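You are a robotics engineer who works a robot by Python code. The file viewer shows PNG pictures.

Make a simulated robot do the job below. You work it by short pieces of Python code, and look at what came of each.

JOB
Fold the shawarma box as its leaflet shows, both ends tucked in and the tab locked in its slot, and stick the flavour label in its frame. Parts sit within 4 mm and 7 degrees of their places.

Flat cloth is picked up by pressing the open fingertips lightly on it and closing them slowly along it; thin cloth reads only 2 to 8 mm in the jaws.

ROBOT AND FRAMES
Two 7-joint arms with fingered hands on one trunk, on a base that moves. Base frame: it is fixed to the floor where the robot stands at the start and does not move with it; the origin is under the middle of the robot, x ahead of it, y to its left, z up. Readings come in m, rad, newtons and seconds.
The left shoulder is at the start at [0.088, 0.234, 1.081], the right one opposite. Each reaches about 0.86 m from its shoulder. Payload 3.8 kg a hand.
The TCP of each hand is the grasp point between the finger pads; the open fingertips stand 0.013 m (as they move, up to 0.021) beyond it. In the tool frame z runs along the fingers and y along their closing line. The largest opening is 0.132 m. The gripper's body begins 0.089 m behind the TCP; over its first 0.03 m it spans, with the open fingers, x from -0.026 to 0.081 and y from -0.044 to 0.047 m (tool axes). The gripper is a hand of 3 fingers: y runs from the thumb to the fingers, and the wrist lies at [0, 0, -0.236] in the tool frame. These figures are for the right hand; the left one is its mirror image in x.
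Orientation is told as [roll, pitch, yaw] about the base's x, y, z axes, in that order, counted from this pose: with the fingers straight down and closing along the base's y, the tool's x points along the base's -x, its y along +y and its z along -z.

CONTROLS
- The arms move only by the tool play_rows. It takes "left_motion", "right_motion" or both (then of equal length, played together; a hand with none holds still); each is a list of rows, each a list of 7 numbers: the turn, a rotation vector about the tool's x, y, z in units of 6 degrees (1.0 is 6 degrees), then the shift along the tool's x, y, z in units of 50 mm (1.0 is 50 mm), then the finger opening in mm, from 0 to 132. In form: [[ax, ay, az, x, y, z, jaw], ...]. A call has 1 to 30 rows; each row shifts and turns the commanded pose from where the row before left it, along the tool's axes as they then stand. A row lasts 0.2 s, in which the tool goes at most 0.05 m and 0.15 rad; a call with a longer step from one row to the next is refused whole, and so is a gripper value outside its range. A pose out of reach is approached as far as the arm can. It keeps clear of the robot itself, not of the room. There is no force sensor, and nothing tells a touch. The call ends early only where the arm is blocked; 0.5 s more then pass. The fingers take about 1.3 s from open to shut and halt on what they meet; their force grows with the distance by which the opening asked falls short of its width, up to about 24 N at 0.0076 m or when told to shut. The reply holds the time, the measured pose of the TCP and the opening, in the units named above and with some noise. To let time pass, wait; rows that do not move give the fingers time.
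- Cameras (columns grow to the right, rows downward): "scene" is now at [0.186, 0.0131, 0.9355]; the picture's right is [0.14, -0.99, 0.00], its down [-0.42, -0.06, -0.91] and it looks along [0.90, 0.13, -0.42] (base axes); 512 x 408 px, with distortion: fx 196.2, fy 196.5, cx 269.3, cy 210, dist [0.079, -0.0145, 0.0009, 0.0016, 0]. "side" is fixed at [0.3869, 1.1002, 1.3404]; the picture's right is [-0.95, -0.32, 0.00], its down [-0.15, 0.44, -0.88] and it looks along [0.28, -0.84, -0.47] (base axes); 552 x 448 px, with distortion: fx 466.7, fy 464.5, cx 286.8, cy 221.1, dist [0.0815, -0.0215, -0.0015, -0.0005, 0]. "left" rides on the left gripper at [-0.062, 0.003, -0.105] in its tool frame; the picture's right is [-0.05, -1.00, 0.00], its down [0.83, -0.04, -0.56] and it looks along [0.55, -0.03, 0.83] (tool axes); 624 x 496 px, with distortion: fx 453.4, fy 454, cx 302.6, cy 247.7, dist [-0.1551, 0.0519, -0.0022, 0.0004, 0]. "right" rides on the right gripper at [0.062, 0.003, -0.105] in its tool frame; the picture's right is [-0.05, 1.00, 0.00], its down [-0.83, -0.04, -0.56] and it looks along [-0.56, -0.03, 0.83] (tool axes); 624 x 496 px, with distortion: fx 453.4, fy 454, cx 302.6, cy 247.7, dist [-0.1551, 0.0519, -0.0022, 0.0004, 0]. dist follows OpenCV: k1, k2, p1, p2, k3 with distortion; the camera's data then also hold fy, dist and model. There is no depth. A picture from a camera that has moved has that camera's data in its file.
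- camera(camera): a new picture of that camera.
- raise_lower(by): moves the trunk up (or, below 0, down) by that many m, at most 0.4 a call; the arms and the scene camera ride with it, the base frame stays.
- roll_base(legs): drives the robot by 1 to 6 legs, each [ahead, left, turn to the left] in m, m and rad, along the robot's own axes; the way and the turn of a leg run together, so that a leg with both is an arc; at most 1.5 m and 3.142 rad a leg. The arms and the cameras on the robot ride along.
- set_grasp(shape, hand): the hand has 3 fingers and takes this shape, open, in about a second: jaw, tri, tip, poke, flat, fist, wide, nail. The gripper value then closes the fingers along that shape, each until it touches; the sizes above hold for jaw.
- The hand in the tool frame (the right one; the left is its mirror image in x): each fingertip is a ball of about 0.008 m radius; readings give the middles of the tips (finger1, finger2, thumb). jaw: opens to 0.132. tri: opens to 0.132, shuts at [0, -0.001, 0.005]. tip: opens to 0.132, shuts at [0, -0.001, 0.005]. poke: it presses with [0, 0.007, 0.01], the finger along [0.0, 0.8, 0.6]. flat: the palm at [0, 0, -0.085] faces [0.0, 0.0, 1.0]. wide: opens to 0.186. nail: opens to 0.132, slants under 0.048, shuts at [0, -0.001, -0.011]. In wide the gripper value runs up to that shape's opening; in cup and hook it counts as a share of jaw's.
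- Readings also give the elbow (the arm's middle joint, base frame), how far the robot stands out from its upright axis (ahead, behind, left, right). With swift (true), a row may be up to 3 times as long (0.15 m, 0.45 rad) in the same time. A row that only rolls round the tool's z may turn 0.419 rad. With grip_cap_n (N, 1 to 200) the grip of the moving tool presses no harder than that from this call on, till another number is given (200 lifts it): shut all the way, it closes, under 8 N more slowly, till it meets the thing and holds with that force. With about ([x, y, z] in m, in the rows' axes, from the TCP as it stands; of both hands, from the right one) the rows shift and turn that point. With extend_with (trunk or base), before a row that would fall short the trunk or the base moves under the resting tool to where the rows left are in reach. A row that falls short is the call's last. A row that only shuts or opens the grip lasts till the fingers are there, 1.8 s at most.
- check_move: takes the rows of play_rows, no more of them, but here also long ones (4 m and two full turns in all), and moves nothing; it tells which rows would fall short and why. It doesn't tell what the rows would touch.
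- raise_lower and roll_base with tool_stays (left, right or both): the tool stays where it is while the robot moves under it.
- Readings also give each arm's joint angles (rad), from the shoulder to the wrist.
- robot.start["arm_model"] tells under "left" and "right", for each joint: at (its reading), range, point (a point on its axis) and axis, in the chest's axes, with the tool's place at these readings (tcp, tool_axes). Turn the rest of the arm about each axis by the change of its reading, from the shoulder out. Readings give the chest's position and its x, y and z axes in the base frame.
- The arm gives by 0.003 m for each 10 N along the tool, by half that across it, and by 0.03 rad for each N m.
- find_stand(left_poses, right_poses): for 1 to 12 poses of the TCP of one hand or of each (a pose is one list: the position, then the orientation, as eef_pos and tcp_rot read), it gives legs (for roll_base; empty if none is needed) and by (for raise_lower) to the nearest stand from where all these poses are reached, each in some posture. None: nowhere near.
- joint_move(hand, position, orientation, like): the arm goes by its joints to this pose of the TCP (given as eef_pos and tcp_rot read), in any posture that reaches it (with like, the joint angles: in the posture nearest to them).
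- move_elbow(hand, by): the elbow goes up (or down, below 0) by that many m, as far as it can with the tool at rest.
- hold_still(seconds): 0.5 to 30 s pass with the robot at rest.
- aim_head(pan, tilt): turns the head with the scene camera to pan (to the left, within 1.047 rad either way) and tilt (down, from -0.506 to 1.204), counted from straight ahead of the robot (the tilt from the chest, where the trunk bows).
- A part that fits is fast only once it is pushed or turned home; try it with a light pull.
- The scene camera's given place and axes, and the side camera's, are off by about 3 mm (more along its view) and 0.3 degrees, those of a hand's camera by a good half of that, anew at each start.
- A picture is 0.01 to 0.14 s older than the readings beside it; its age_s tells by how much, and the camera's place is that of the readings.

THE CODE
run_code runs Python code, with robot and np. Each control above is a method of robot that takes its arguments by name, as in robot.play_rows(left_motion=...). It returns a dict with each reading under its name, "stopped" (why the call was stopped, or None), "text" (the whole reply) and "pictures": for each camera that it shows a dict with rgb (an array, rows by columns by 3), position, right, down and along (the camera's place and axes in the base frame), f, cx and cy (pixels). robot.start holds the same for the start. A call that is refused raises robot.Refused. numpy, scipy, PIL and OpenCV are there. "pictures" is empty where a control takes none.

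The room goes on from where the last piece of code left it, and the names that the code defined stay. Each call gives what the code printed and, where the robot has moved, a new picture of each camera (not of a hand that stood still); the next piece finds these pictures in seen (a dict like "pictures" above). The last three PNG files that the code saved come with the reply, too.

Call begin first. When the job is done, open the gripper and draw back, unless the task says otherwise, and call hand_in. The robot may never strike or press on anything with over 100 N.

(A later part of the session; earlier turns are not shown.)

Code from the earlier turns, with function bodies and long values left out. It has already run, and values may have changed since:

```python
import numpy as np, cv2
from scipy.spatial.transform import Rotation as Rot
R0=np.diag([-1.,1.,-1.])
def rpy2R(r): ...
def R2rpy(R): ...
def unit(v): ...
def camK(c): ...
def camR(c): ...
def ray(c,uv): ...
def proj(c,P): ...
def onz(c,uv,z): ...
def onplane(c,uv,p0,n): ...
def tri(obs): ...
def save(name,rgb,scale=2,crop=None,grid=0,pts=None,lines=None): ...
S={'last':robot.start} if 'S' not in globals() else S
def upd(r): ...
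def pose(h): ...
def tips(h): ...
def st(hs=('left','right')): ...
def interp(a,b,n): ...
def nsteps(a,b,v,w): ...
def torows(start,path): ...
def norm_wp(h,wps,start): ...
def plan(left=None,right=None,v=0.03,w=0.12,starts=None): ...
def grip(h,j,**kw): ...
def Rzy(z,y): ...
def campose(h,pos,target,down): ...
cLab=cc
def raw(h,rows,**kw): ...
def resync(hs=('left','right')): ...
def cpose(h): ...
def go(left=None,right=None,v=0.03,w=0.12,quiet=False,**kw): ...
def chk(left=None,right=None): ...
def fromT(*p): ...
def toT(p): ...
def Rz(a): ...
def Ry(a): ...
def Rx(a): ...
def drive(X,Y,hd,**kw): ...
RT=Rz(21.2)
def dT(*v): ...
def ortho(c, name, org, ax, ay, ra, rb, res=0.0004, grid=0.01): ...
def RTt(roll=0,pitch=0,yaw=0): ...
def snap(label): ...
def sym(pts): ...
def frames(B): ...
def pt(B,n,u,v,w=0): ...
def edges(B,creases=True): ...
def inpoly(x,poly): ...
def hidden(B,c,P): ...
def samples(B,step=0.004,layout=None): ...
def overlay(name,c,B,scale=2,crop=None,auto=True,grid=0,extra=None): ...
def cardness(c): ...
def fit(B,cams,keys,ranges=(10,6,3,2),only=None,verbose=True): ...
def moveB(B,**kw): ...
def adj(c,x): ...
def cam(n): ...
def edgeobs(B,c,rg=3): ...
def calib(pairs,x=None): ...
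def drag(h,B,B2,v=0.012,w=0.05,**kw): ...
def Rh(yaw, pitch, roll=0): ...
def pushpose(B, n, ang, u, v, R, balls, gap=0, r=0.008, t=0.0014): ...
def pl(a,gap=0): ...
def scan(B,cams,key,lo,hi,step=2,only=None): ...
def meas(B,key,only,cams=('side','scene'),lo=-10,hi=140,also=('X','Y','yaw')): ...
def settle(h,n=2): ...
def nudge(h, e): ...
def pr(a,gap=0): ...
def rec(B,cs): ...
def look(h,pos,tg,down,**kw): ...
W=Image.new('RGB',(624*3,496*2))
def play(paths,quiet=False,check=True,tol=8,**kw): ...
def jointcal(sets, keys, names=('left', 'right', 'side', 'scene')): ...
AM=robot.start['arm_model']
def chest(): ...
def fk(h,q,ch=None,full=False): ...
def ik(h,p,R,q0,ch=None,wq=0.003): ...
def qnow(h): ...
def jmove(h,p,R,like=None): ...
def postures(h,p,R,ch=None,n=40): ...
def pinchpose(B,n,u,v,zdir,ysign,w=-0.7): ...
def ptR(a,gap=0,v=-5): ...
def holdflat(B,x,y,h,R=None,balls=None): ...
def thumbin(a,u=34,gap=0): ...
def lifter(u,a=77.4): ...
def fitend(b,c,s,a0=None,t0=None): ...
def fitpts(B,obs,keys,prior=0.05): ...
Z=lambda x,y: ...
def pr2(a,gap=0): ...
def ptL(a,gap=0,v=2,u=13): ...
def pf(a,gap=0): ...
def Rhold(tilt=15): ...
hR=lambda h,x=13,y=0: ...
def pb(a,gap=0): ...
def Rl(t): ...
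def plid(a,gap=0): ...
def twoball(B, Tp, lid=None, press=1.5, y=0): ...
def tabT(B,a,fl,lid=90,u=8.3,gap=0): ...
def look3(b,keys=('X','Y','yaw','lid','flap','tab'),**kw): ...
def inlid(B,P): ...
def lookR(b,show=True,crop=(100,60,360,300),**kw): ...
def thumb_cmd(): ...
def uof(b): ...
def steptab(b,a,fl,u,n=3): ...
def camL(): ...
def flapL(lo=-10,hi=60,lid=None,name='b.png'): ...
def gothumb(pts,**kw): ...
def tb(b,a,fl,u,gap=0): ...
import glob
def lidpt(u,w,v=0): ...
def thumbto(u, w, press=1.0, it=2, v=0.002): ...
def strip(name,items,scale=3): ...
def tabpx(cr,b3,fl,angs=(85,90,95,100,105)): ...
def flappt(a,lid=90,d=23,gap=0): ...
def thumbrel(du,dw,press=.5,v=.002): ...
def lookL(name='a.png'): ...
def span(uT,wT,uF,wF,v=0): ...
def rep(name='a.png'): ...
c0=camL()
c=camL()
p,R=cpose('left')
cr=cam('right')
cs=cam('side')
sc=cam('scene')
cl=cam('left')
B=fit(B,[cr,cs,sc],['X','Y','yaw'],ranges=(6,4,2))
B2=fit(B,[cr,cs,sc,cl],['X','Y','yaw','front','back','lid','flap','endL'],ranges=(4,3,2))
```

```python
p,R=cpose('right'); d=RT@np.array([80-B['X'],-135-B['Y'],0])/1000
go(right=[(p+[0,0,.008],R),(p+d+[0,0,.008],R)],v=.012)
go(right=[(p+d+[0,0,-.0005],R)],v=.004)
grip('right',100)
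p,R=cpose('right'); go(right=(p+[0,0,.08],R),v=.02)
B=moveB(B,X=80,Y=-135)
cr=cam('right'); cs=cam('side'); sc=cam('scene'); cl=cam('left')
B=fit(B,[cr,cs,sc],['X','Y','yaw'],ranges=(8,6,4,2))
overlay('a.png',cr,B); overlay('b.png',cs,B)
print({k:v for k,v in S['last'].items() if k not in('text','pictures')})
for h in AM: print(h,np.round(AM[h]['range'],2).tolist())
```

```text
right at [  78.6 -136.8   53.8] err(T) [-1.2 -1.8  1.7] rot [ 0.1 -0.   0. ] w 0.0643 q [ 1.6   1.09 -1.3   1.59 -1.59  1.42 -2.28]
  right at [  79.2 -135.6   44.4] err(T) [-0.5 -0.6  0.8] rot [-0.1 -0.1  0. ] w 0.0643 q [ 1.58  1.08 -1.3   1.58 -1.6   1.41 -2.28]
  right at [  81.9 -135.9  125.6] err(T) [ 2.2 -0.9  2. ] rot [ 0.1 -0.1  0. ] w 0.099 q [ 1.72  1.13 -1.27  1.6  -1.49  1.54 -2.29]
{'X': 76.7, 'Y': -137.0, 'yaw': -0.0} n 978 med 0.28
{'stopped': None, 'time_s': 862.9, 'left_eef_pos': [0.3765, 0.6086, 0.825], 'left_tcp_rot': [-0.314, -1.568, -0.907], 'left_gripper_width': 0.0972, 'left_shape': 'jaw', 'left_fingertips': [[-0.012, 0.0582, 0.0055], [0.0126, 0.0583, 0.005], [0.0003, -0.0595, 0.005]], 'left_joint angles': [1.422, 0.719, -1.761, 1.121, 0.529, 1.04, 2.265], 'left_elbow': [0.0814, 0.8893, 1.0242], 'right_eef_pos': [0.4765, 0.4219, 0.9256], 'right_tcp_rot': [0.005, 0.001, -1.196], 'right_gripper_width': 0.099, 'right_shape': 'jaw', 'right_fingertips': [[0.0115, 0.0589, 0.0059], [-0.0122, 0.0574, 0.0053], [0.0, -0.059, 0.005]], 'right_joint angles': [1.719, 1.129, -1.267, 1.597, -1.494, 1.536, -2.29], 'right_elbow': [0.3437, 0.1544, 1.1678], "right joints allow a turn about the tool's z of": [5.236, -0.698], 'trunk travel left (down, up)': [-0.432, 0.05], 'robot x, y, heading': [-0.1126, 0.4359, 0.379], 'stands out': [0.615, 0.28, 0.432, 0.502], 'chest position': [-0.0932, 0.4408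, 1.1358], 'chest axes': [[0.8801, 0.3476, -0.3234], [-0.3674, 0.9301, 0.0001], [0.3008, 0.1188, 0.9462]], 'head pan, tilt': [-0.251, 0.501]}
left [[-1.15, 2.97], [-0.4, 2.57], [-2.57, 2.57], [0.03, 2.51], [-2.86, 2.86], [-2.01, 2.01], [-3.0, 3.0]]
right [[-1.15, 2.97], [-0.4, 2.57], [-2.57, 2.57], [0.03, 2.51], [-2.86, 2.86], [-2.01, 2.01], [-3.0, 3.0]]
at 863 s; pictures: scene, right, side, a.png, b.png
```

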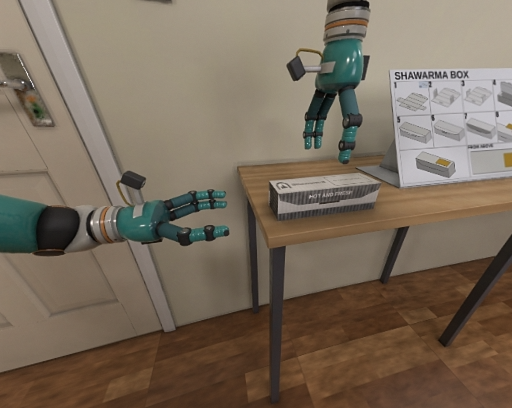

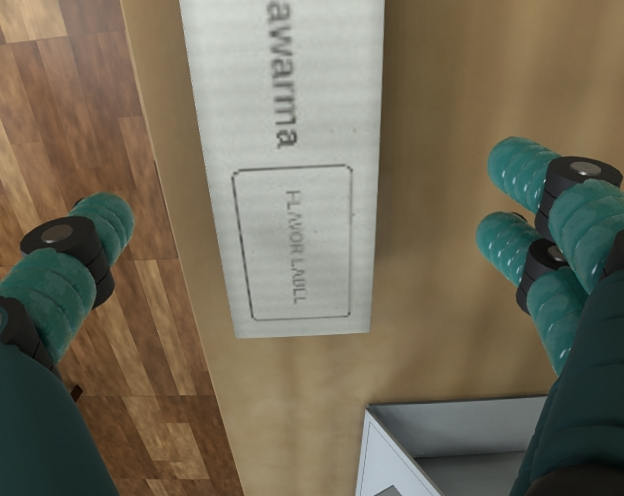

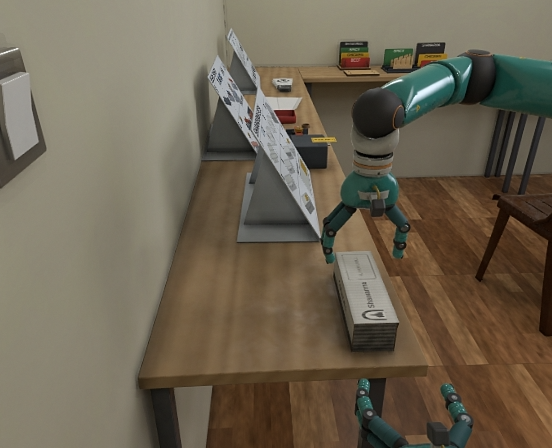

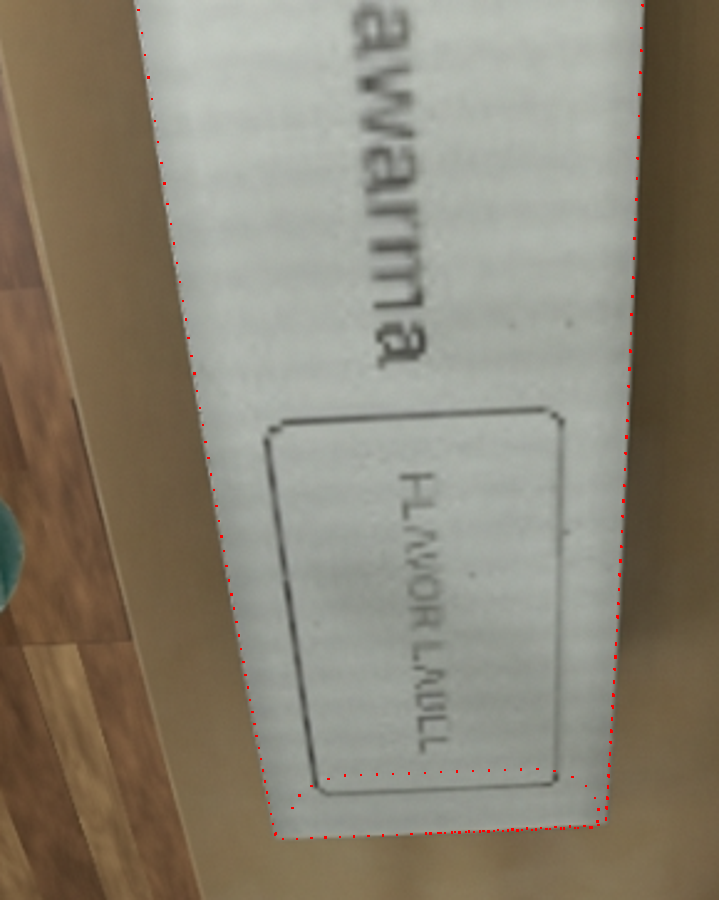

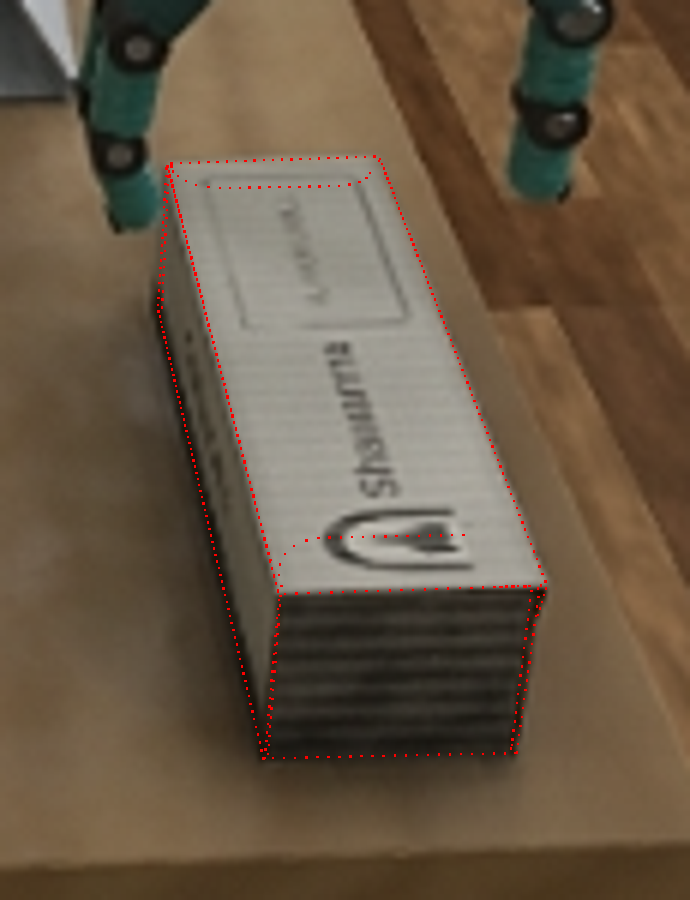

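```python
save('a.png',cs,5,crop=(440,140,552,360),grid=20); save('b.png',cl,4,crop=(440,60,624,330),grid=20)
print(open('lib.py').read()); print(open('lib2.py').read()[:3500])
```

```text
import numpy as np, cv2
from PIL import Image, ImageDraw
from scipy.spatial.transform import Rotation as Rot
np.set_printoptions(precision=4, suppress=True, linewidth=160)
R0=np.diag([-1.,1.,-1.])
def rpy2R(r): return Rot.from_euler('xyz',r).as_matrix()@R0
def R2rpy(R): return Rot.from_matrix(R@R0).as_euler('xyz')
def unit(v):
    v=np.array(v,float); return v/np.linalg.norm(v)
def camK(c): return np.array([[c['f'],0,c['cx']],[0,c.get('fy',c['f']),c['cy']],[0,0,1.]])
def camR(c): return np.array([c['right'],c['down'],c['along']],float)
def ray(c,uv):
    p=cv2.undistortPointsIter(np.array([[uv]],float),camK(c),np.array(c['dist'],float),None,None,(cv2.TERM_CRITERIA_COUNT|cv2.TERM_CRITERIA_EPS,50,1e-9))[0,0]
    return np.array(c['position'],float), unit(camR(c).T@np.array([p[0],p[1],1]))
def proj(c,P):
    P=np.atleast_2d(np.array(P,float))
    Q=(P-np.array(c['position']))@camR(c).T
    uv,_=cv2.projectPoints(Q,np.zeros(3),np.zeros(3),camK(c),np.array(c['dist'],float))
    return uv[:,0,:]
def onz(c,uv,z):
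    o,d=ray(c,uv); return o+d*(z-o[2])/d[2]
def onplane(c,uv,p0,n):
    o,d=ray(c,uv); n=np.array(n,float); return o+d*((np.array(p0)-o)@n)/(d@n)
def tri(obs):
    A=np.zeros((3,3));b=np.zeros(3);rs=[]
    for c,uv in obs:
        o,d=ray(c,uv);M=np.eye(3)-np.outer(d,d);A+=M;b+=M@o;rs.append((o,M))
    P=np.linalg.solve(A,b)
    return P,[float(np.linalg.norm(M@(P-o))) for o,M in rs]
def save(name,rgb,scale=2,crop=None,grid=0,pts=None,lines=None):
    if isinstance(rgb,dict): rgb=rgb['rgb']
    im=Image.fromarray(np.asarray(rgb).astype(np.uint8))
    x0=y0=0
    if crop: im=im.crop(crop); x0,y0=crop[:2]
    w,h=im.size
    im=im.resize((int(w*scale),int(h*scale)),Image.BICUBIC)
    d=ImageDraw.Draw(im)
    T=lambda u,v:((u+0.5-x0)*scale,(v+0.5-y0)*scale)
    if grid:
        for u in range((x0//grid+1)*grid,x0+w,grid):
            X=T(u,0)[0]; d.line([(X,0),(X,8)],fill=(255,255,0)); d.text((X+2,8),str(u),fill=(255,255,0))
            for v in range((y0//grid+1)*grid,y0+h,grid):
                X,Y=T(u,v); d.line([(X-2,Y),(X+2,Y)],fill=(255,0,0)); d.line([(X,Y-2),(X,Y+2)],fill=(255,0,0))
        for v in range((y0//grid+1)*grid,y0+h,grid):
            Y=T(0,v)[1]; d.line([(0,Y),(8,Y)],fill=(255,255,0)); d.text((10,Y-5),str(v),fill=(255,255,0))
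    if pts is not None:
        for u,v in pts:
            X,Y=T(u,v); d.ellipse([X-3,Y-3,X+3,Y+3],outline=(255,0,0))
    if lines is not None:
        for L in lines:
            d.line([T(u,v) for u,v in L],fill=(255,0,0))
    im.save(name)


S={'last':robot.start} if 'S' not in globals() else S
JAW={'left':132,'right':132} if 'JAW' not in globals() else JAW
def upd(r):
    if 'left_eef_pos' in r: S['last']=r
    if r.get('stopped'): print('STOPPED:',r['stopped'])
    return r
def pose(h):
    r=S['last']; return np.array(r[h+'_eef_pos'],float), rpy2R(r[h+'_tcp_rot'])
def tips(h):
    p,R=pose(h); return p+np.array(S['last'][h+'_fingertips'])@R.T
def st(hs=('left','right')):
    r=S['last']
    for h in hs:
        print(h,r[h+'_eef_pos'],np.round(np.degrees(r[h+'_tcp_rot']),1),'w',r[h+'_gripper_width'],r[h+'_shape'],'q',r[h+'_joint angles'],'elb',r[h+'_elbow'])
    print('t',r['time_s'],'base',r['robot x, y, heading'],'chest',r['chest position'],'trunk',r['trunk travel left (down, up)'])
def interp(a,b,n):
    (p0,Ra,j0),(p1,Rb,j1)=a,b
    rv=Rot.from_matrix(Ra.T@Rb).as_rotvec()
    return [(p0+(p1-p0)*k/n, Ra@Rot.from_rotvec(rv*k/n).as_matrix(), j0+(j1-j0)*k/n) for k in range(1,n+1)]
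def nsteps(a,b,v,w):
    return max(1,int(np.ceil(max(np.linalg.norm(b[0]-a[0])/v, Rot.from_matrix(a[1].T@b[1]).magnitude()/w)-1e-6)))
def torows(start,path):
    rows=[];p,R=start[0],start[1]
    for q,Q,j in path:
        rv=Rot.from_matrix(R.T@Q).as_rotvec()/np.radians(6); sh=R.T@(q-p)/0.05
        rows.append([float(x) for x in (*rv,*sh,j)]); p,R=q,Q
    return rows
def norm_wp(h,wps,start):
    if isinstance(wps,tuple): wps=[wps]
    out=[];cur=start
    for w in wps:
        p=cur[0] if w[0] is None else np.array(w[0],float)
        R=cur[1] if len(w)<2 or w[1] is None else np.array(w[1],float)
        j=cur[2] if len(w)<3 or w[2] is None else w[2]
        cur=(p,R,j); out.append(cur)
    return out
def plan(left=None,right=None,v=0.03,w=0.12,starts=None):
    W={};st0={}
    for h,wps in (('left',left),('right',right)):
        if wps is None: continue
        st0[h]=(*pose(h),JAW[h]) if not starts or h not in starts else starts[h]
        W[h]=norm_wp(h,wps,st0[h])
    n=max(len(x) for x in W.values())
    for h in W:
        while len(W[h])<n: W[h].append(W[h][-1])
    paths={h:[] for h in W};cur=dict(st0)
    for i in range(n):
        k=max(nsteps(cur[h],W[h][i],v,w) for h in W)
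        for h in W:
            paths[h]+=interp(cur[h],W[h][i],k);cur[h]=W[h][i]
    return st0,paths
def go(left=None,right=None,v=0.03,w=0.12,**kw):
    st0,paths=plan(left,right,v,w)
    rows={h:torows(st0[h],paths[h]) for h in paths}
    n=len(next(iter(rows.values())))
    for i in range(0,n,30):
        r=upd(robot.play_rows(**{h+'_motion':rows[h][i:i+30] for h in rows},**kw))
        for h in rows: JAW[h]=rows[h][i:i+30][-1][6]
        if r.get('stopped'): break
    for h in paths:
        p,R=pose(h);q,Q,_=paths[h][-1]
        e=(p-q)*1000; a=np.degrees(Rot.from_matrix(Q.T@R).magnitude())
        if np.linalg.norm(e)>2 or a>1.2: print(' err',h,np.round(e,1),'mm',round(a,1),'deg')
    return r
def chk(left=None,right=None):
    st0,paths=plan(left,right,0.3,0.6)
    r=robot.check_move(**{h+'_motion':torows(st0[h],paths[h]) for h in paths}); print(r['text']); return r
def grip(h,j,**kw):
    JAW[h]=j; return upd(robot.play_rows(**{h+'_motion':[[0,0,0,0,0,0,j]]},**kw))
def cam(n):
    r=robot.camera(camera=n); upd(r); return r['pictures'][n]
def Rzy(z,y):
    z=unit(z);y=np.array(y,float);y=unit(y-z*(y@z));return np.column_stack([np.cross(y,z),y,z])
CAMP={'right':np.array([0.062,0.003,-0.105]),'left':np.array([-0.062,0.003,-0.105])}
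at 863 s; pictures: a.png, b.png
```

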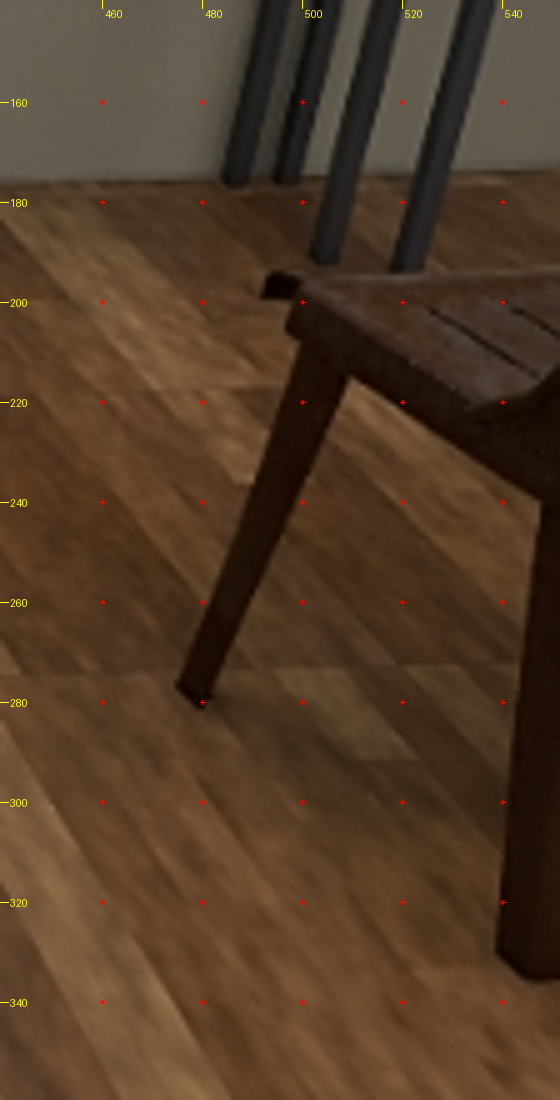

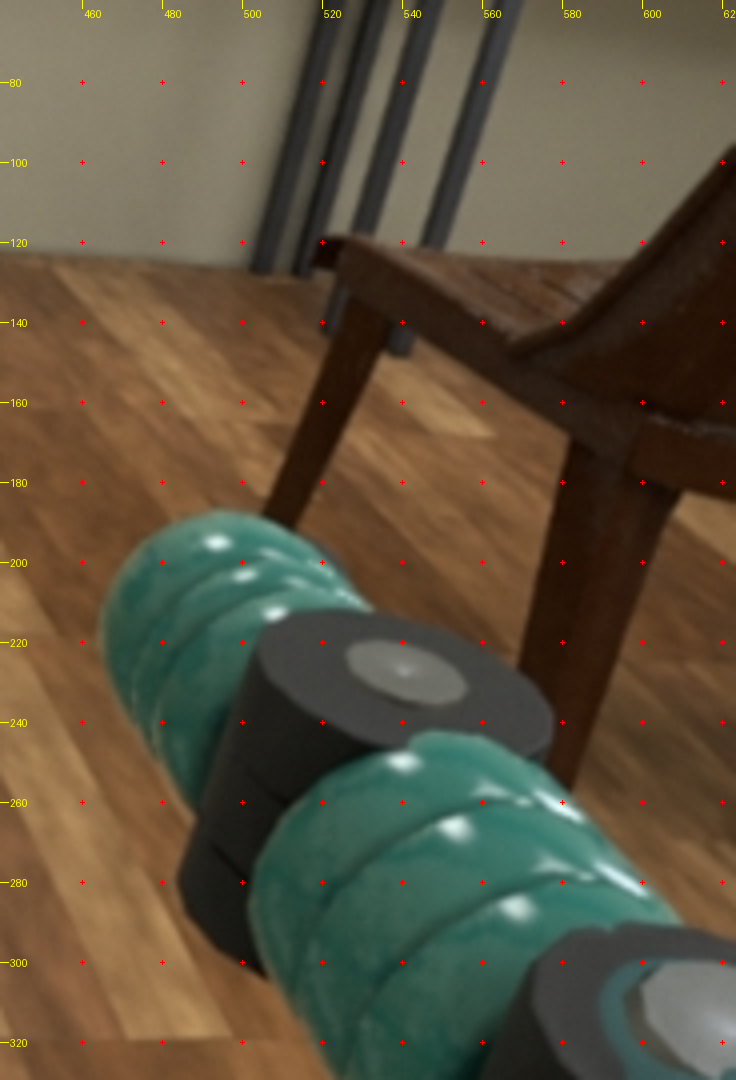

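```python
print(toT(onz(cs,(479,279),0)),toT(onz(cs,(546,333),0)))
for zz in (0.871,0.873,0.875):
    print(zz,[np.round(toT(onz(cLab,(u/2-.5,v/2-.5),zz))*1000,1).tolist() for u,v in ((506,388),(674,387),(665,599),(525,600),(415,463),(769,459))])
def Rl(yaw,pitch,up):
    z=RT@Rz(yaw)@Ry(pitch)@np.array([1,0,0.]); y=RT@Rz(yaw)@Ry(pitch)@np.array([0,0,up*1.]); return Rzy(z,y)
def chest_at(X,Y,hd,dz=0):
    x,y,h=S['last']['robot x, y, heading']; cp,cR=chest(); H=np.arctan2(RT[1,0],RT[0,0])+np.radians(hd); Q=Rz(np.degrees(H-h)); t=fromT(X,Y,0); t[2]=0
    return t+Q@(cp-[x,y,0])+[0,0,dz],Q@cR
def sols(h,p,R,ch,n=14,seed=0):
    rng=np.random.default_rng(seed); rg=np.array(AM[h]['range']); out=[]
    for k in range(n):
        q0=np.array([1.2,.7,-1.4,1.6,0,0,0])+rng.uniform(-1,1,7)*[.5,.4,.5,.5,2.5,1.5,2.8]
        q,e=ik(h,p,R,q0,ch)
        if e<0.01: out.append((min((q-rg[:,0]).min(),(rg[:,1]-q).min()),q))
    out.sort(key=lambda a:-a[0]); return [(round(m,2),np.round(q,2).tolist()) for m,q in out[:3]]
for up in (1,-1):
    print('place',up,sols('left',fromT(.077,-.17,.095),Rl(-90,30,up),chest_at(-.46,-.08,0)))
    for st_ in ((-.5,-.8,0),(-.5,-.9,0),(-.45,-.9,15),(-.45,-1.0,25),(-.52,-.75,10)):
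        print('pick',up,st_,sols('left',fromT(.025,-.894,.073),Rl(0,0,up),chest_at(*st_)))
```

```text
[-0.7972 -1.3471 -0.8   ] [-0.9115 -0.9546 -0.8   ]
0.871 [[20.7, -920.1, 71.0], [20.3, -875.0, 71.0], [98.3, -874.1, 71.0], [98.8, -919.0, 71.0], [45.2, -947.8, 71.0], [43.8, -846.8, 71.0]]
0.873 [[19.5, -919.8, 73.0], [19.2, -875.2, 73.0], [96.4, -874.3, 73.0], [96.9, -918.8, 73.0], [43.8, -947.2, 73.0], [42.4, -847.2, 73.0]]
0.875 [[18.3, -919.6, 75.0], [18.0, -875.4, 75.0], [94.5, -874.5, 75.0], [95.0, -918.6, 75.0], [42.4, -946.7, 75.0], [41.0, -847.7, 75.0]]
place 1 [(np.float64(1.01), [1.25, 0.61, -0.81, 1.44, 1.78, -0.92, -0.88]), (np.float64(0.96), [1.53, 0.76, -1.3, 1.45, -0.85, 0.62, 2.05]), (np.float64(0.84), [1.79, 0.78, -1.72, 1.45, -0.19, 0.48, 1.59])]
pick 1 (-0.5, -0.8, 0) [(np.float64(0.49), [1.0, 0.12, -1.24, 1.58, -0.92, -1.52, 1.51]), (np.float64(0.32), [1.21, 0.17, -1.44, 1.58, -0.71, -1.69, 1.67]), (np.float64(0.27), [0.59, -0.13, -0.82, 1.56, 1.81, 1.04, -1.87])]
pick 1 (-0.5, -0.9, 0) [(np.float64(0.58), [0.84, 0.38, -1.14, 1.86, -0.95, -1.42, 1.45]), (np.float64(0.47), [0.45, 0.07, -0.73, 1.85, -1.21, -0.93, 1.18]), (np.float64(0.43), [0.42, 0.03, -0.69, 1.85, 1.91, 0.88, -1.99])]
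pick 1 (-0.45, -0.9, 15) [(np.float64(0.6), [0.84, 0.2, -1.26, 1.82, -1.0, -1.31, 1.4]), (np.float64(0.5), [1.05, 0.25, -1.44, 1.82, -0.86, -1.51, 1.55]), (np.float64(0.38), [0.43, -0.02, -0.92, 1.8, -1.23, -0.85, 1.15])]
pick 1 (-0.45, -1.0, 25) [(np.float64(0.62), [0.69, 0.29, -1.06, 1.9, -0.96, -0.92, 1.29]), (np.float64(0.62), [0.58, 0.21, -0.96, 1.89, -0.98, -0.8, 1.19]), (np.float64(0.61), [0.8, 0.34, -1.17, 1.9, -0.93, -1.03, 1.39])]
pick 1 (-0.52, -0.75, 10) [(np.float64(0.26), [1.37, -0.15, -1.52, 1.17, -0.58, -1.52, 1.79]), (np.float64(0.23), [1.2, -0.17, -1.34, 1.17, -0.81, -1.4, 1.66]), (np.float64(0.14), [1.48, -0.15, -1.65, 1.17, 2.72, 1.57, -1.25])]
place -1 [(np.float64(1.06), [1.48, 0.75, -1.22, 1.45, -0.95, 0.66, -1.04]), (np.float64(1.06), [1.51, 0.76, -1.27, 1.45, -0.88, 0.63, -1.08]), (np.float64(1.06), [1.55, 0.77, -1.34, 1.45, -0.8, 0.59, -1.13])]
pick -1 (-0.5, -0.8, 0) [(np.float64(0.49), [0.92, 0.09, -1.15, 1.57, 2.14, 1.43, 1.45]), (np.float64(0.44), [1.05, 0.14, -1.29, 1.58, -0.87, -1.57, -1.6]), (np.float64(0.4), [0.77, 0.0, -1.0, 1.57, -1.16, -1.26, -1.79])]
pick -1 (-0.5, -0.9, 0) [(np.float64(0.66), [0.65, 0.27, -0.94, 1.86, -1.08, -1.21, -1.82]), (np.float64(0.65), [0.74, 0.32, -1.03, 1.86, -1.02, -1.31, -1.76]), (np.float64(0.65), [0.74, 0.32, -1.03, 1.86, 2.12, 1.31, 1.38])]
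pick -1 (-0.45, -0.9, 15) [(np.float64(0.61), [0.87, 0.21, -1.29, 1.82, 2.16, 1.34, 1.42]), (np.float64(0.59), [0.95, 0.23, -1.36, 1.82, -0.93, -1.42, -1.66]), (np.float64(0.57), [0.75, 0.17, -1.18, 1.81, 2.09, 1.22, 1.34])]
pick -1 (-0.45, -1.0, 25) [(np.float64(0.62), [0.72, 0.31, -1.1, 1.9, -0.96, -0.95, -1.82]), (np.float64(0.61), [0.88, 0.38, -1.25, 1.9, -0.91, -1.11, -1.68]), (np.float64(0.61), [0.96, 0.4, -1.33, 1.9, -0.88, -1.19, -1.61])]
pick -1 (-0.52, -0.75, 10) [(np.float64(0.23), [1.2, -0.17, -1.34, 1.17, -0.8, -1.41, -1.48]), (np.float64(0.18), [1.04, -0.22, -1.17, 1.17, 2.12, 1.27, 1.55]), (np.float64(0.17), [1.83, -0.24, -2.02, 1.16, 0.1, -1.63, -0.89])]
at 863 s; pictures: none, as the robot has not moved
```

```python
p,R=cpose('right')
go(right=[(fromT(.06,-.16,.2),R),(fromT(-.04,-.28,.24),RTt(yaw=0))],v=.04,w=.2)
p,R=cpose('left')
W=[(fromT(.03,.075,.16),R),(fromT(-.0,.1,.2),Rl(-80,20,1)@Rz(-45) ),(fromT(-.0,.1,.2),Rl(-70,20,1)),(fromT(-.0,.1,.2),Rl(-35,10,1)),(fromT(-.0,.1,.2),Rl(0,5,1))]
print(np.round(RT.T@R,2),np.round(RT.T@W[1][1],2))
print([round(np.degrees(Rot.from_matrix(a[1].T@b_[1]).magnitude())) for a,b_ in zip(W,W[1:])])
```

```text
right hand would fall short: row 7, 8, 9, 10, 11 (row 7: joint 7 at its end (1 is at the shoulder); short by 0.008 m and 0.087 rad; another posture of the arm reaches the last pose; with extend_with the robot looks for a place from which the rows are in reach)
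right fingertips at the last pose, as now bent (base frame): [[0.383, 0.293, 1.035], [0.405, 0.302, 1.036], [0.437, 0.189, 1.036]]
Traceback (most recent call last):
  File "code132", line 2, in <module>
    go(right=[(fromT(.06,-.16,.2),R),(fromT(-.04,-.28,.24),RTt(yaw=0))],v=.04,w=.2)
    ~~^^^^^^^^^^^^^^^^^^^^^^^^^^^^^^^^^^^^^^^^^^^^^^^^^^^^^^^^^^^^^^^^^^^^^^^^^^^^^
RuntimeError: check failed at chunk 0 of 11 rows
at 863 s; pictures: scene, side
```

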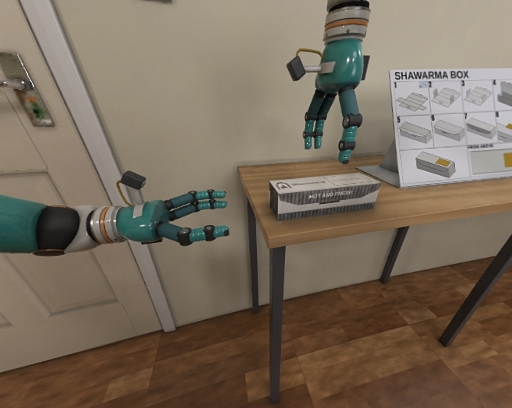

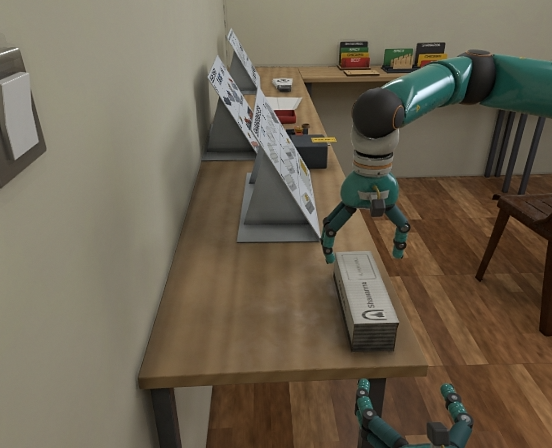

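```python
def Rpin(t,yaw=0): return RT@Rz(yaw)@Rx(t)@R0
print(np.round(RT.T@Rpin(35),2))
for by in (-.08,-.14):
    print(by,sols('right',fromT(.077,-.245,.05),Rpin(35),chest_at(-.46,by,0),n=20))
    print(by,'left',sols('left',fromT(.077,-.17,.095),Rl(-90,30,1),chest_at(-.46,by,0),n=20))
print(ik('right',fromT(-.04,-.28,.24),RTt(yaw=0),[1.7,1.1,-1.27,1.6,-1.5,1.5,2.3]))
```

```text
[[-1.    0.   -0.  ]
 [-0.    0.82  0.57]
 [ 0.    0.57 -0.82]]
-0.08 [(np.float64(0.98), [1.49, 1.17, -1.32, 1.54, -1.04, 0.97, 2.03]), (np.float64(0.88), [1.29, 1.11, -0.99, 1.53, -1.24, 1.13, 2.11]), (np.float64(0.83), [1.24, 1.08, -0.91, 1.53, -1.29, 1.18, 2.13])]
-0.08 left [(np.float64(1.01), [1.25, 0.61, -0.81, 1.44, 1.78, -0.92, -0.88]), (np.float64(0.99), [1.23, 0.58, -0.76, 1.44, 1.74, -0.95, -0.87]), (np.float64(0.96), [1.53, 0.76, -1.3, 1.45, -0.85, 0.62, 2.05])]
-0.14 [(np.float64(0.87), [1.52, 1.06, -1.31, 1.56, 2.0, -0.94, -0.95]), (np.float64(0.86), [1.3, 0.98, -0.95, 1.55, 1.77, -1.14, -0.88]), (np.float64(0.83), [1.26, 0.95, -0.89, 1.55, 1.73, -1.18, -0.87])]
-0.14 left [(np.float64(1.01), [1.46, 0.9, -1.25, 1.51, -0.79, 0.68, 1.95]), (np.float64(0.99), [1.15, 0.7, -0.69, 1.5, 1.81, -1.02, -0.94]), (np.float64(0.96), [1.14, 0.68, -0.66, 1.49, 1.78, -1.04, -0.94])]
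(array([ 1.7738,  1.7235, -1.1654,  1.933 , -1.2469,  1.6809,  2.2373]), 5.420738677398552e-06)
at 863 s; pictures: none, as the robot has not moved
```

```python
p,R=cpose('right')
go(right=[(fromT(.06,-.16,.18),R),(fromT(-.02,-.22,.2),RTt(yaw=-180)),(fromT(-.03,-.25,.2),RTt(yaw=90)),(fromT(-.03,-.27,.2),RTt(yaw=0))],v=.04,w=.14)
p,R=cpose('left')
W=[(fromT(.03,.075,.16),R),(fromT(-.0,.1,.2),Rl(-70,20,1)),(fromT(-.01,.1,.2),Rl(-35,10,1)),(fromT(-.02,.1,.2),Rl(0,5,1))]
print([round(np.degrees(Rot.from_matrix(a[1].T@b_[1]).magnitude())) for a,b_ in zip(W,W[1:])])
chk(left=W)
```

```text
right at [ -29.8 -270.7  200.9] err(T) [ 0.2 -0.7  0.9] rot [ 0.   0.  -0.1] w 0.099 q [ 1.84  1.7  -1.36  1.96 -1.29  1.55  2.25]
[90, 36, 35]
left hand would fall short: row 8 (row 8: the arm would meet the robot's body; short by 0.005 m and 0.314 rad; the last pose is in reach with the trunk moved by -0.05 m; with extend_with the robot looks for a place from which the rows are in reach)
left fingertips at the last pose, as now bent (base frame): [[0.31, 0.597, 1.058], [0.301, 0.619, 1.058], [0.295, 0.604, 0.941]]
at 871 s; pictures: scene, right, left, side
```

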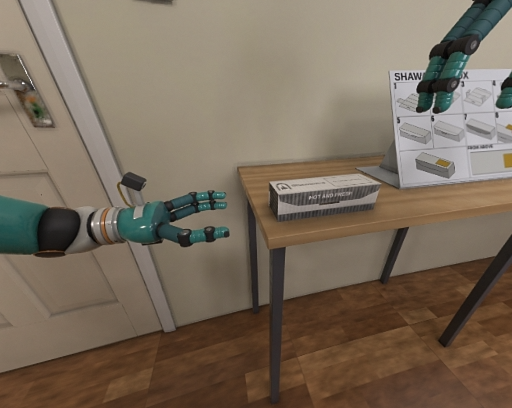

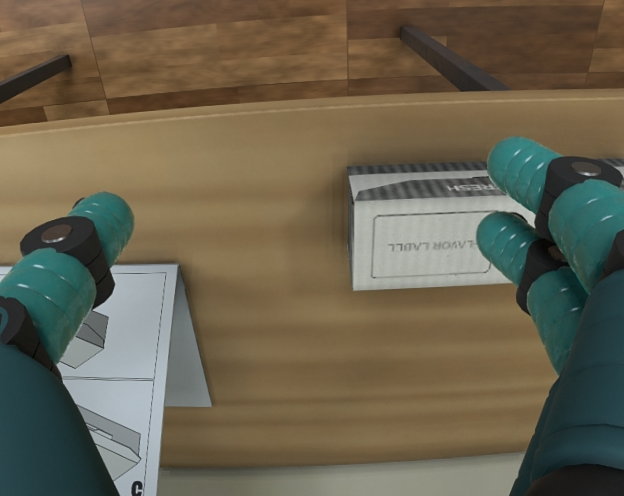

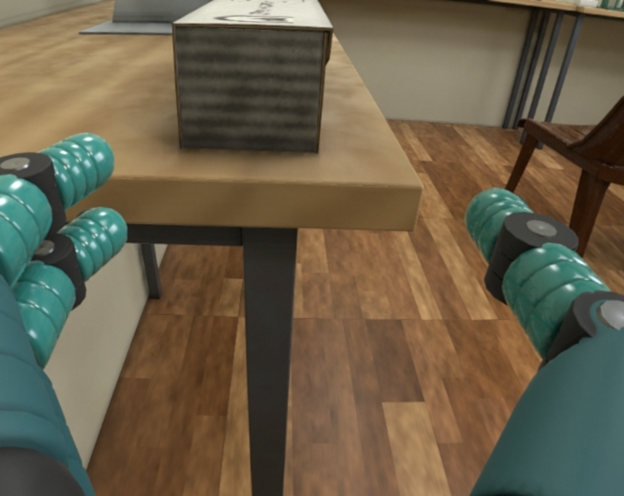

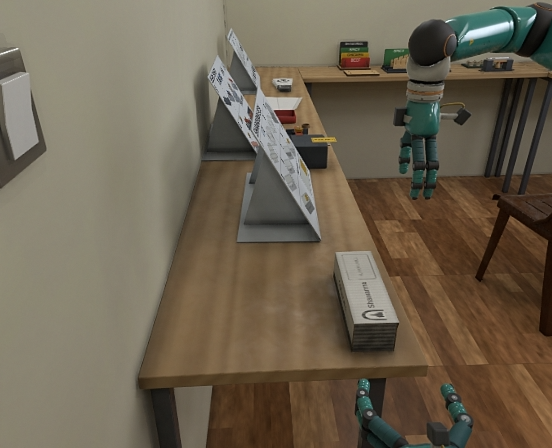

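```python
p,R=cpose('left')
W=[(fromT(.05,.1,.13),R),(fromT(.05,.13,.14),Rl(-70,10,1)),(fromT(.06,.13,.12),Rl(-35,5,1)),(fromT(.063,.105,.073),Rl(-10,0,1)),(fromT(.003,.115,.073),Rl(-10,0,1)),(fromT(-.03,.12,.13),Rl(-10,10,1))]
chk(left=W)
```

```text
every row is in reach
left fingertips at the last pose, as now bent (base frame): [[0.297, 0.611, 0.987], [0.292, 0.634, 0.987], [0.274, 0.618, 0.872]]
at 871 s; pictures: scene, side
```

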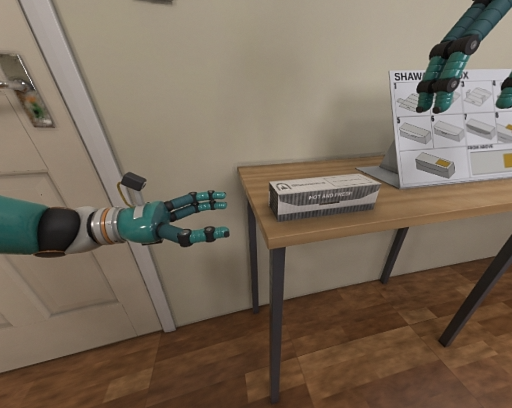

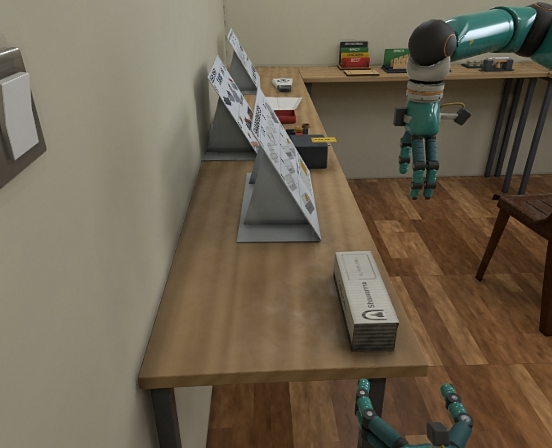

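```python
go(left=W[:4],v=.03,w=.12)
go(left=W[4:],v=.03,w=.12)
grip('left',0,grip_cap_n=200); upd(robot.hold_still(seconds=1)); print(S['last']['left_fingertips'],S['last']['left_gripper_width'])
c=cam('left'); save('a.png',c,2,grid=40)
grip('left',22); upd(robot.hold_still(seconds=1)); print(S['last']['left_fingertips'],S['last']['left_gripper_width'])
st()
```

```text
left at [ 64.4 104.5  75.2] err(T) [ 1.4 -0.5  2.2] rot [ 0.  -0.2  0.3] w 0.0972 q [ 0.32  0.04 -0.56  1.93 -1.01 -0.57  0.93]
  left at [-31.3 119.1 130.5] err(T) [-1.3 -0.9  0.5] rot [ 0.2 -0.   0.1] w 0.0972 q [ 0.2   0.06 -0.73  2.4  -0.75 -1.01  0.51]
[[-0.0126, 0.0018, 0.003], [0.0114, 0.0012, 0.0034], [0.0001, -0.0013, 0.0019]] 0.0
[[-0.0119, 0.0189, 0.0046], [0.0129, 0.0187, 0.0053], [0.0006, -0.0201, 0.0047]] 0.022
left [0.2788, 0.6186, 0.9304] [ 80.1   0.1 -78.7] w 0.022 jaw q [0.199, 0.061, -0.733, 2.393, -0.75, -1.007, 0.513] elb [-0.1825, 0.6635, 0.8047]
right [0.4218, 0.2552, 1.0008] [ 0.   0.1 21.3] w 0.099 jaw q [1.845, 1.698, -1.36, 1.957, -1.29, 1.555, 2.25] elb [0.2457, 0.0115, 1.2375]
t 886.3 base [-0.1125, 0.4359, 0.379] chest [-0.0926, 0.4417, 1.1353] trunk [-0.432, 0.05]
at 886 s; pictures: scene, left, side, a.png
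```

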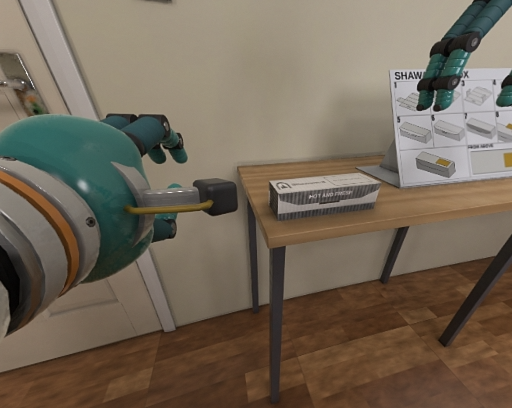

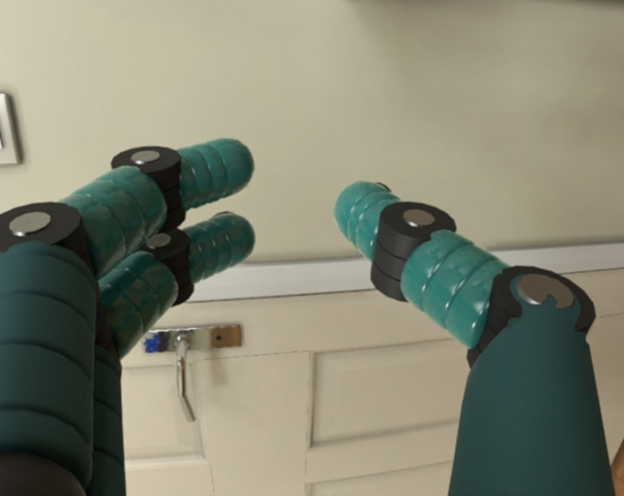

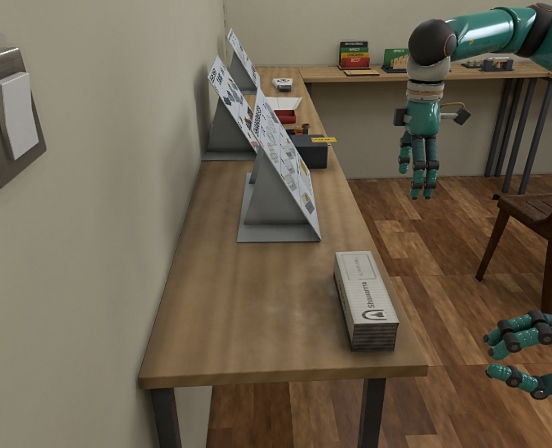

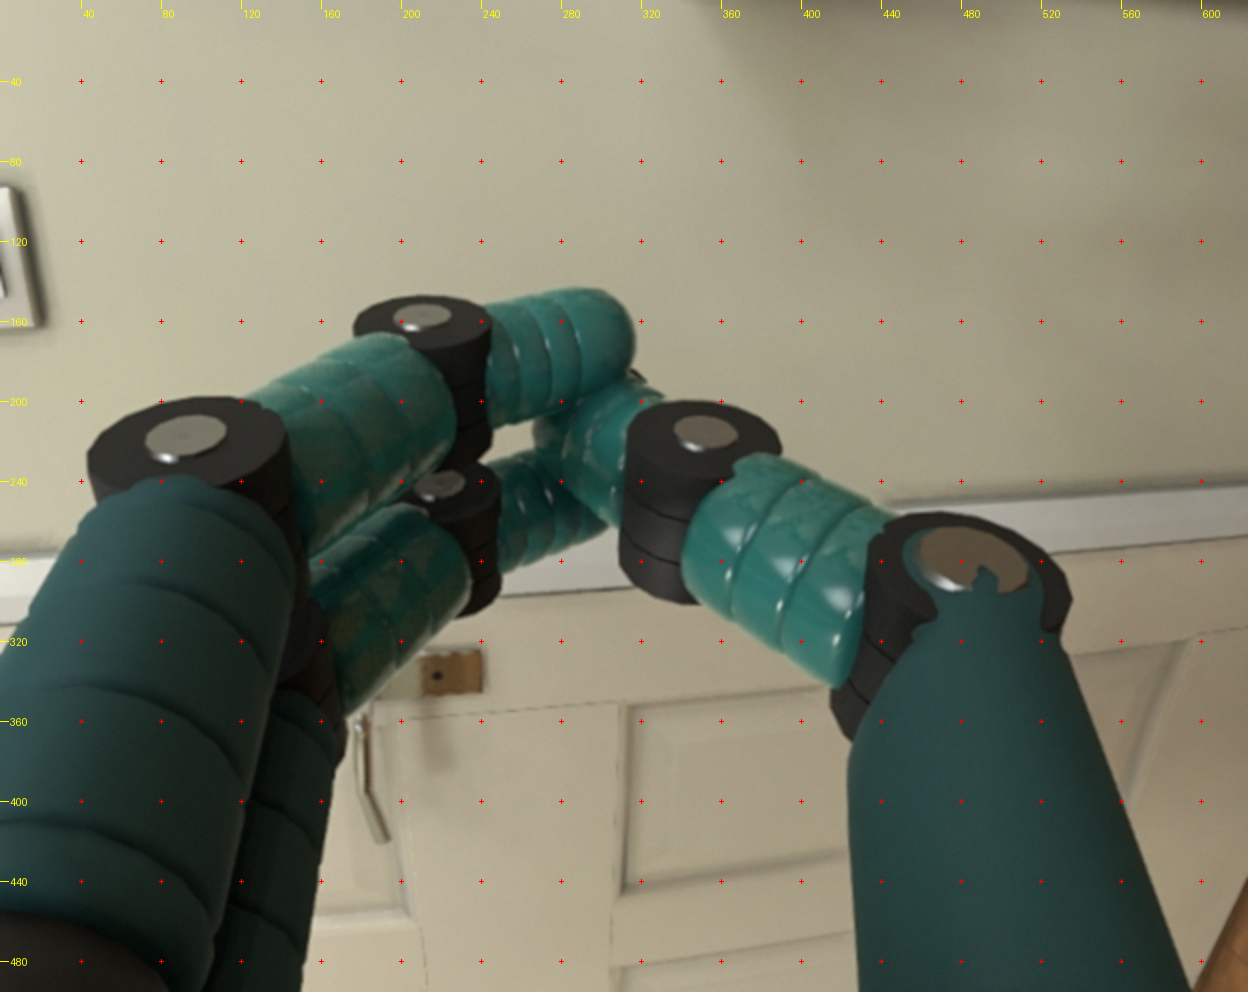

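```python
P,RR=pose('left')
def tl(c,uv,x): return np.round((onplane(c,uv,P+RR@[x,0,0],RR[:,0])-P)@RR*1000,1)
for nm,uv,x in (('j1 shut',(352,215),-.009),('j1 rim',(390,222),-.009),('j2 shut',(486,280),-.010),('j2 rim',(535,298),-.010),('j1 22',(418,217),-.009),('j2 22',(544,291),-.010),('f j1',(210,157),-.021),('f j2',(92,217),-.022)): print(nm,tl(c,uv,x))
drive(-.53,-.4,0); resync()
drive(-.50,-.98,10); resync()
cs=cam('side'); save('a.png',cs,3,crop=(260,0,552,300))
st()
```

```text
j1 shut [ -9.  -13.9 -12.7]
j1 rim [ -9.  -22.6 -15.1]
j2 shut [-10.  -38.2 -37.4]
j2 rim [-10.  -46.5 -42.6]
j1 22 [ -9.  -30.  -12.1]
j2 22 [-10.  -49.4 -40.3]
f j1 [-21.   19.5 -10.3]
f j2 [-22.   35.  -40.1]
base T [-0.5253 -0.3838] -0.0005615801595420466
base T [-0.5015 -0.9683] 10.541861850247608
left [0.5874, -0.3148, 0.9298] [ 80.1   0.  -68.5] w 0.022 jaw q [0.199, 0.061, -0.733, 2.393, -0.75, -1.007, 0.513] elb [0.1299, -0.3514, 0.8032]
right [0.7906, -0.649, 1.0006] [-0.1 -0.1 31.3] w 0.099 jaw q [1.845, 1.698, -1.36, 1.957, -1.29, 1.555, 2.25] elb [0.6578, -0.9217, 1.2331]
t 896.7 base [0.2336, -0.5651, 0.554] chest [0.2521, -0.5553, 1.1349] trunk [-0.432, 0.05]
at 897 s; pictures: scene, right, left, side, a.png
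```

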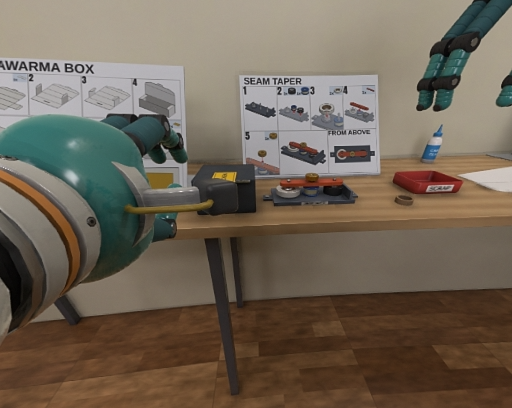

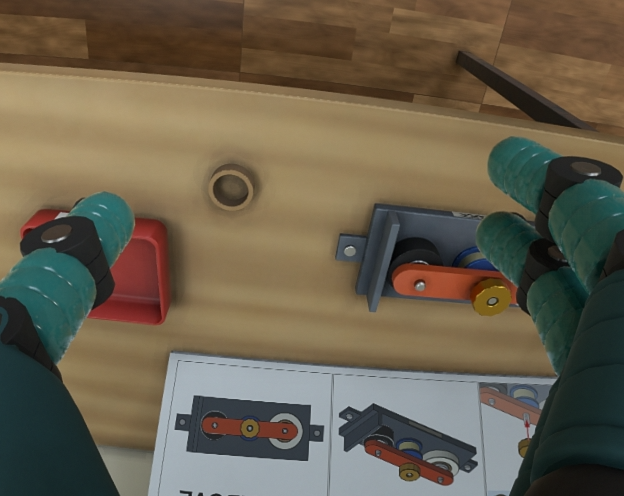

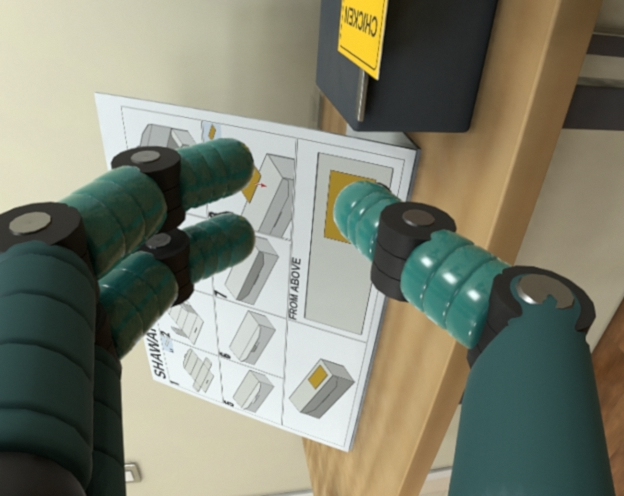

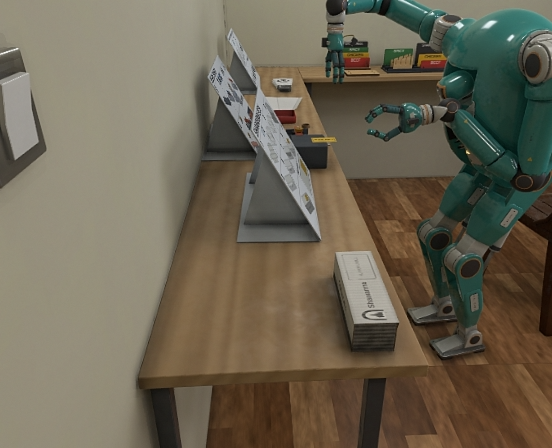

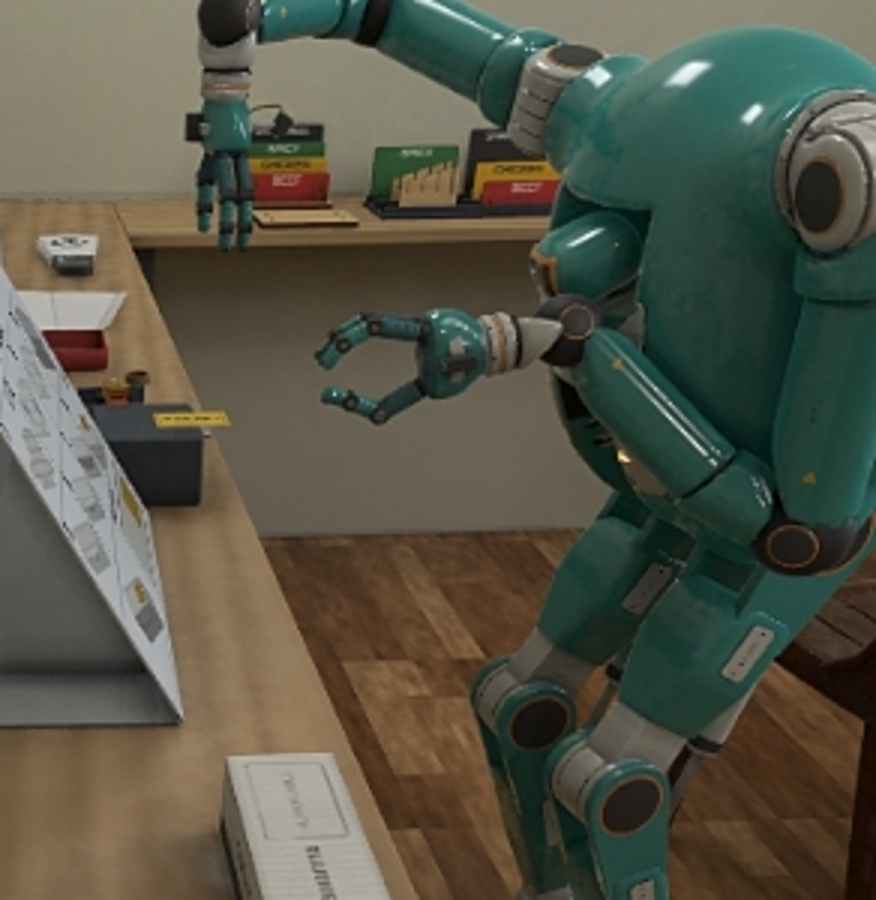

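```python
go(left=[(fromT(-.03,-.897,.115),Rl(0,5,1))],v=.02,w=.08); cA=cam('left')
go(left=[(fromT(-.015,-.897,.074),Rl(0,0,1))],v=.015,w=.08); cB=cam('left')
def yellow(c):
    im=np.asarray(c['rgb']).astype(float); return (im[...,0]>120)&(im[...,2]<0.42*im[...,0])&(im[...,1]>0.62*im[...,0])
Lc=np.array([fromT(x/1000,y/1000,.073) for x,y in ((19.5,-919.8),(19.2,-875.2),(96.4,-874.3),(96.9,-918.8))])
for n,c in (('a.png',cA),('b.png',cB)):
    u=proj(c,Lc); print(np.round(u,1).tolist()); m=u.mean(0).astype(int)
    save(n,c,4,crop=(m[0]-110,max(0,m[1]-130),m[0]+110,max(0,m[1]-130)+250),grid=20,pts=u)
```

```text
left at [ -32.1 -899.4  114.8] err(T) [-2.1 -2.4 -0.2] rot [ 0.3  0.1 -0. ] w 0.0221 q [ 0.28 -0.03 -0.7   2.14 -0.88 -0.83  0.65]
  left at [ -16.2 -897.6   76.1] err(T) [-1.2 -0.6  2.1] rot [-0.3 -0.1  0. ] w 0.0221 q [ 0.24 -0.03 -0.65  1.96 -1.14 -0.59  0.95]
[[405.3, 93.9], [387.4, 204.1], [352.7, 137.3], [361.6, 53.5]]
[[304.0, 103.7], [296.7, 225.4], [298.6, 148.0], [303.7, 58.1]]
at 899 s; pictures: scene, left, side, a.png, b.png
```

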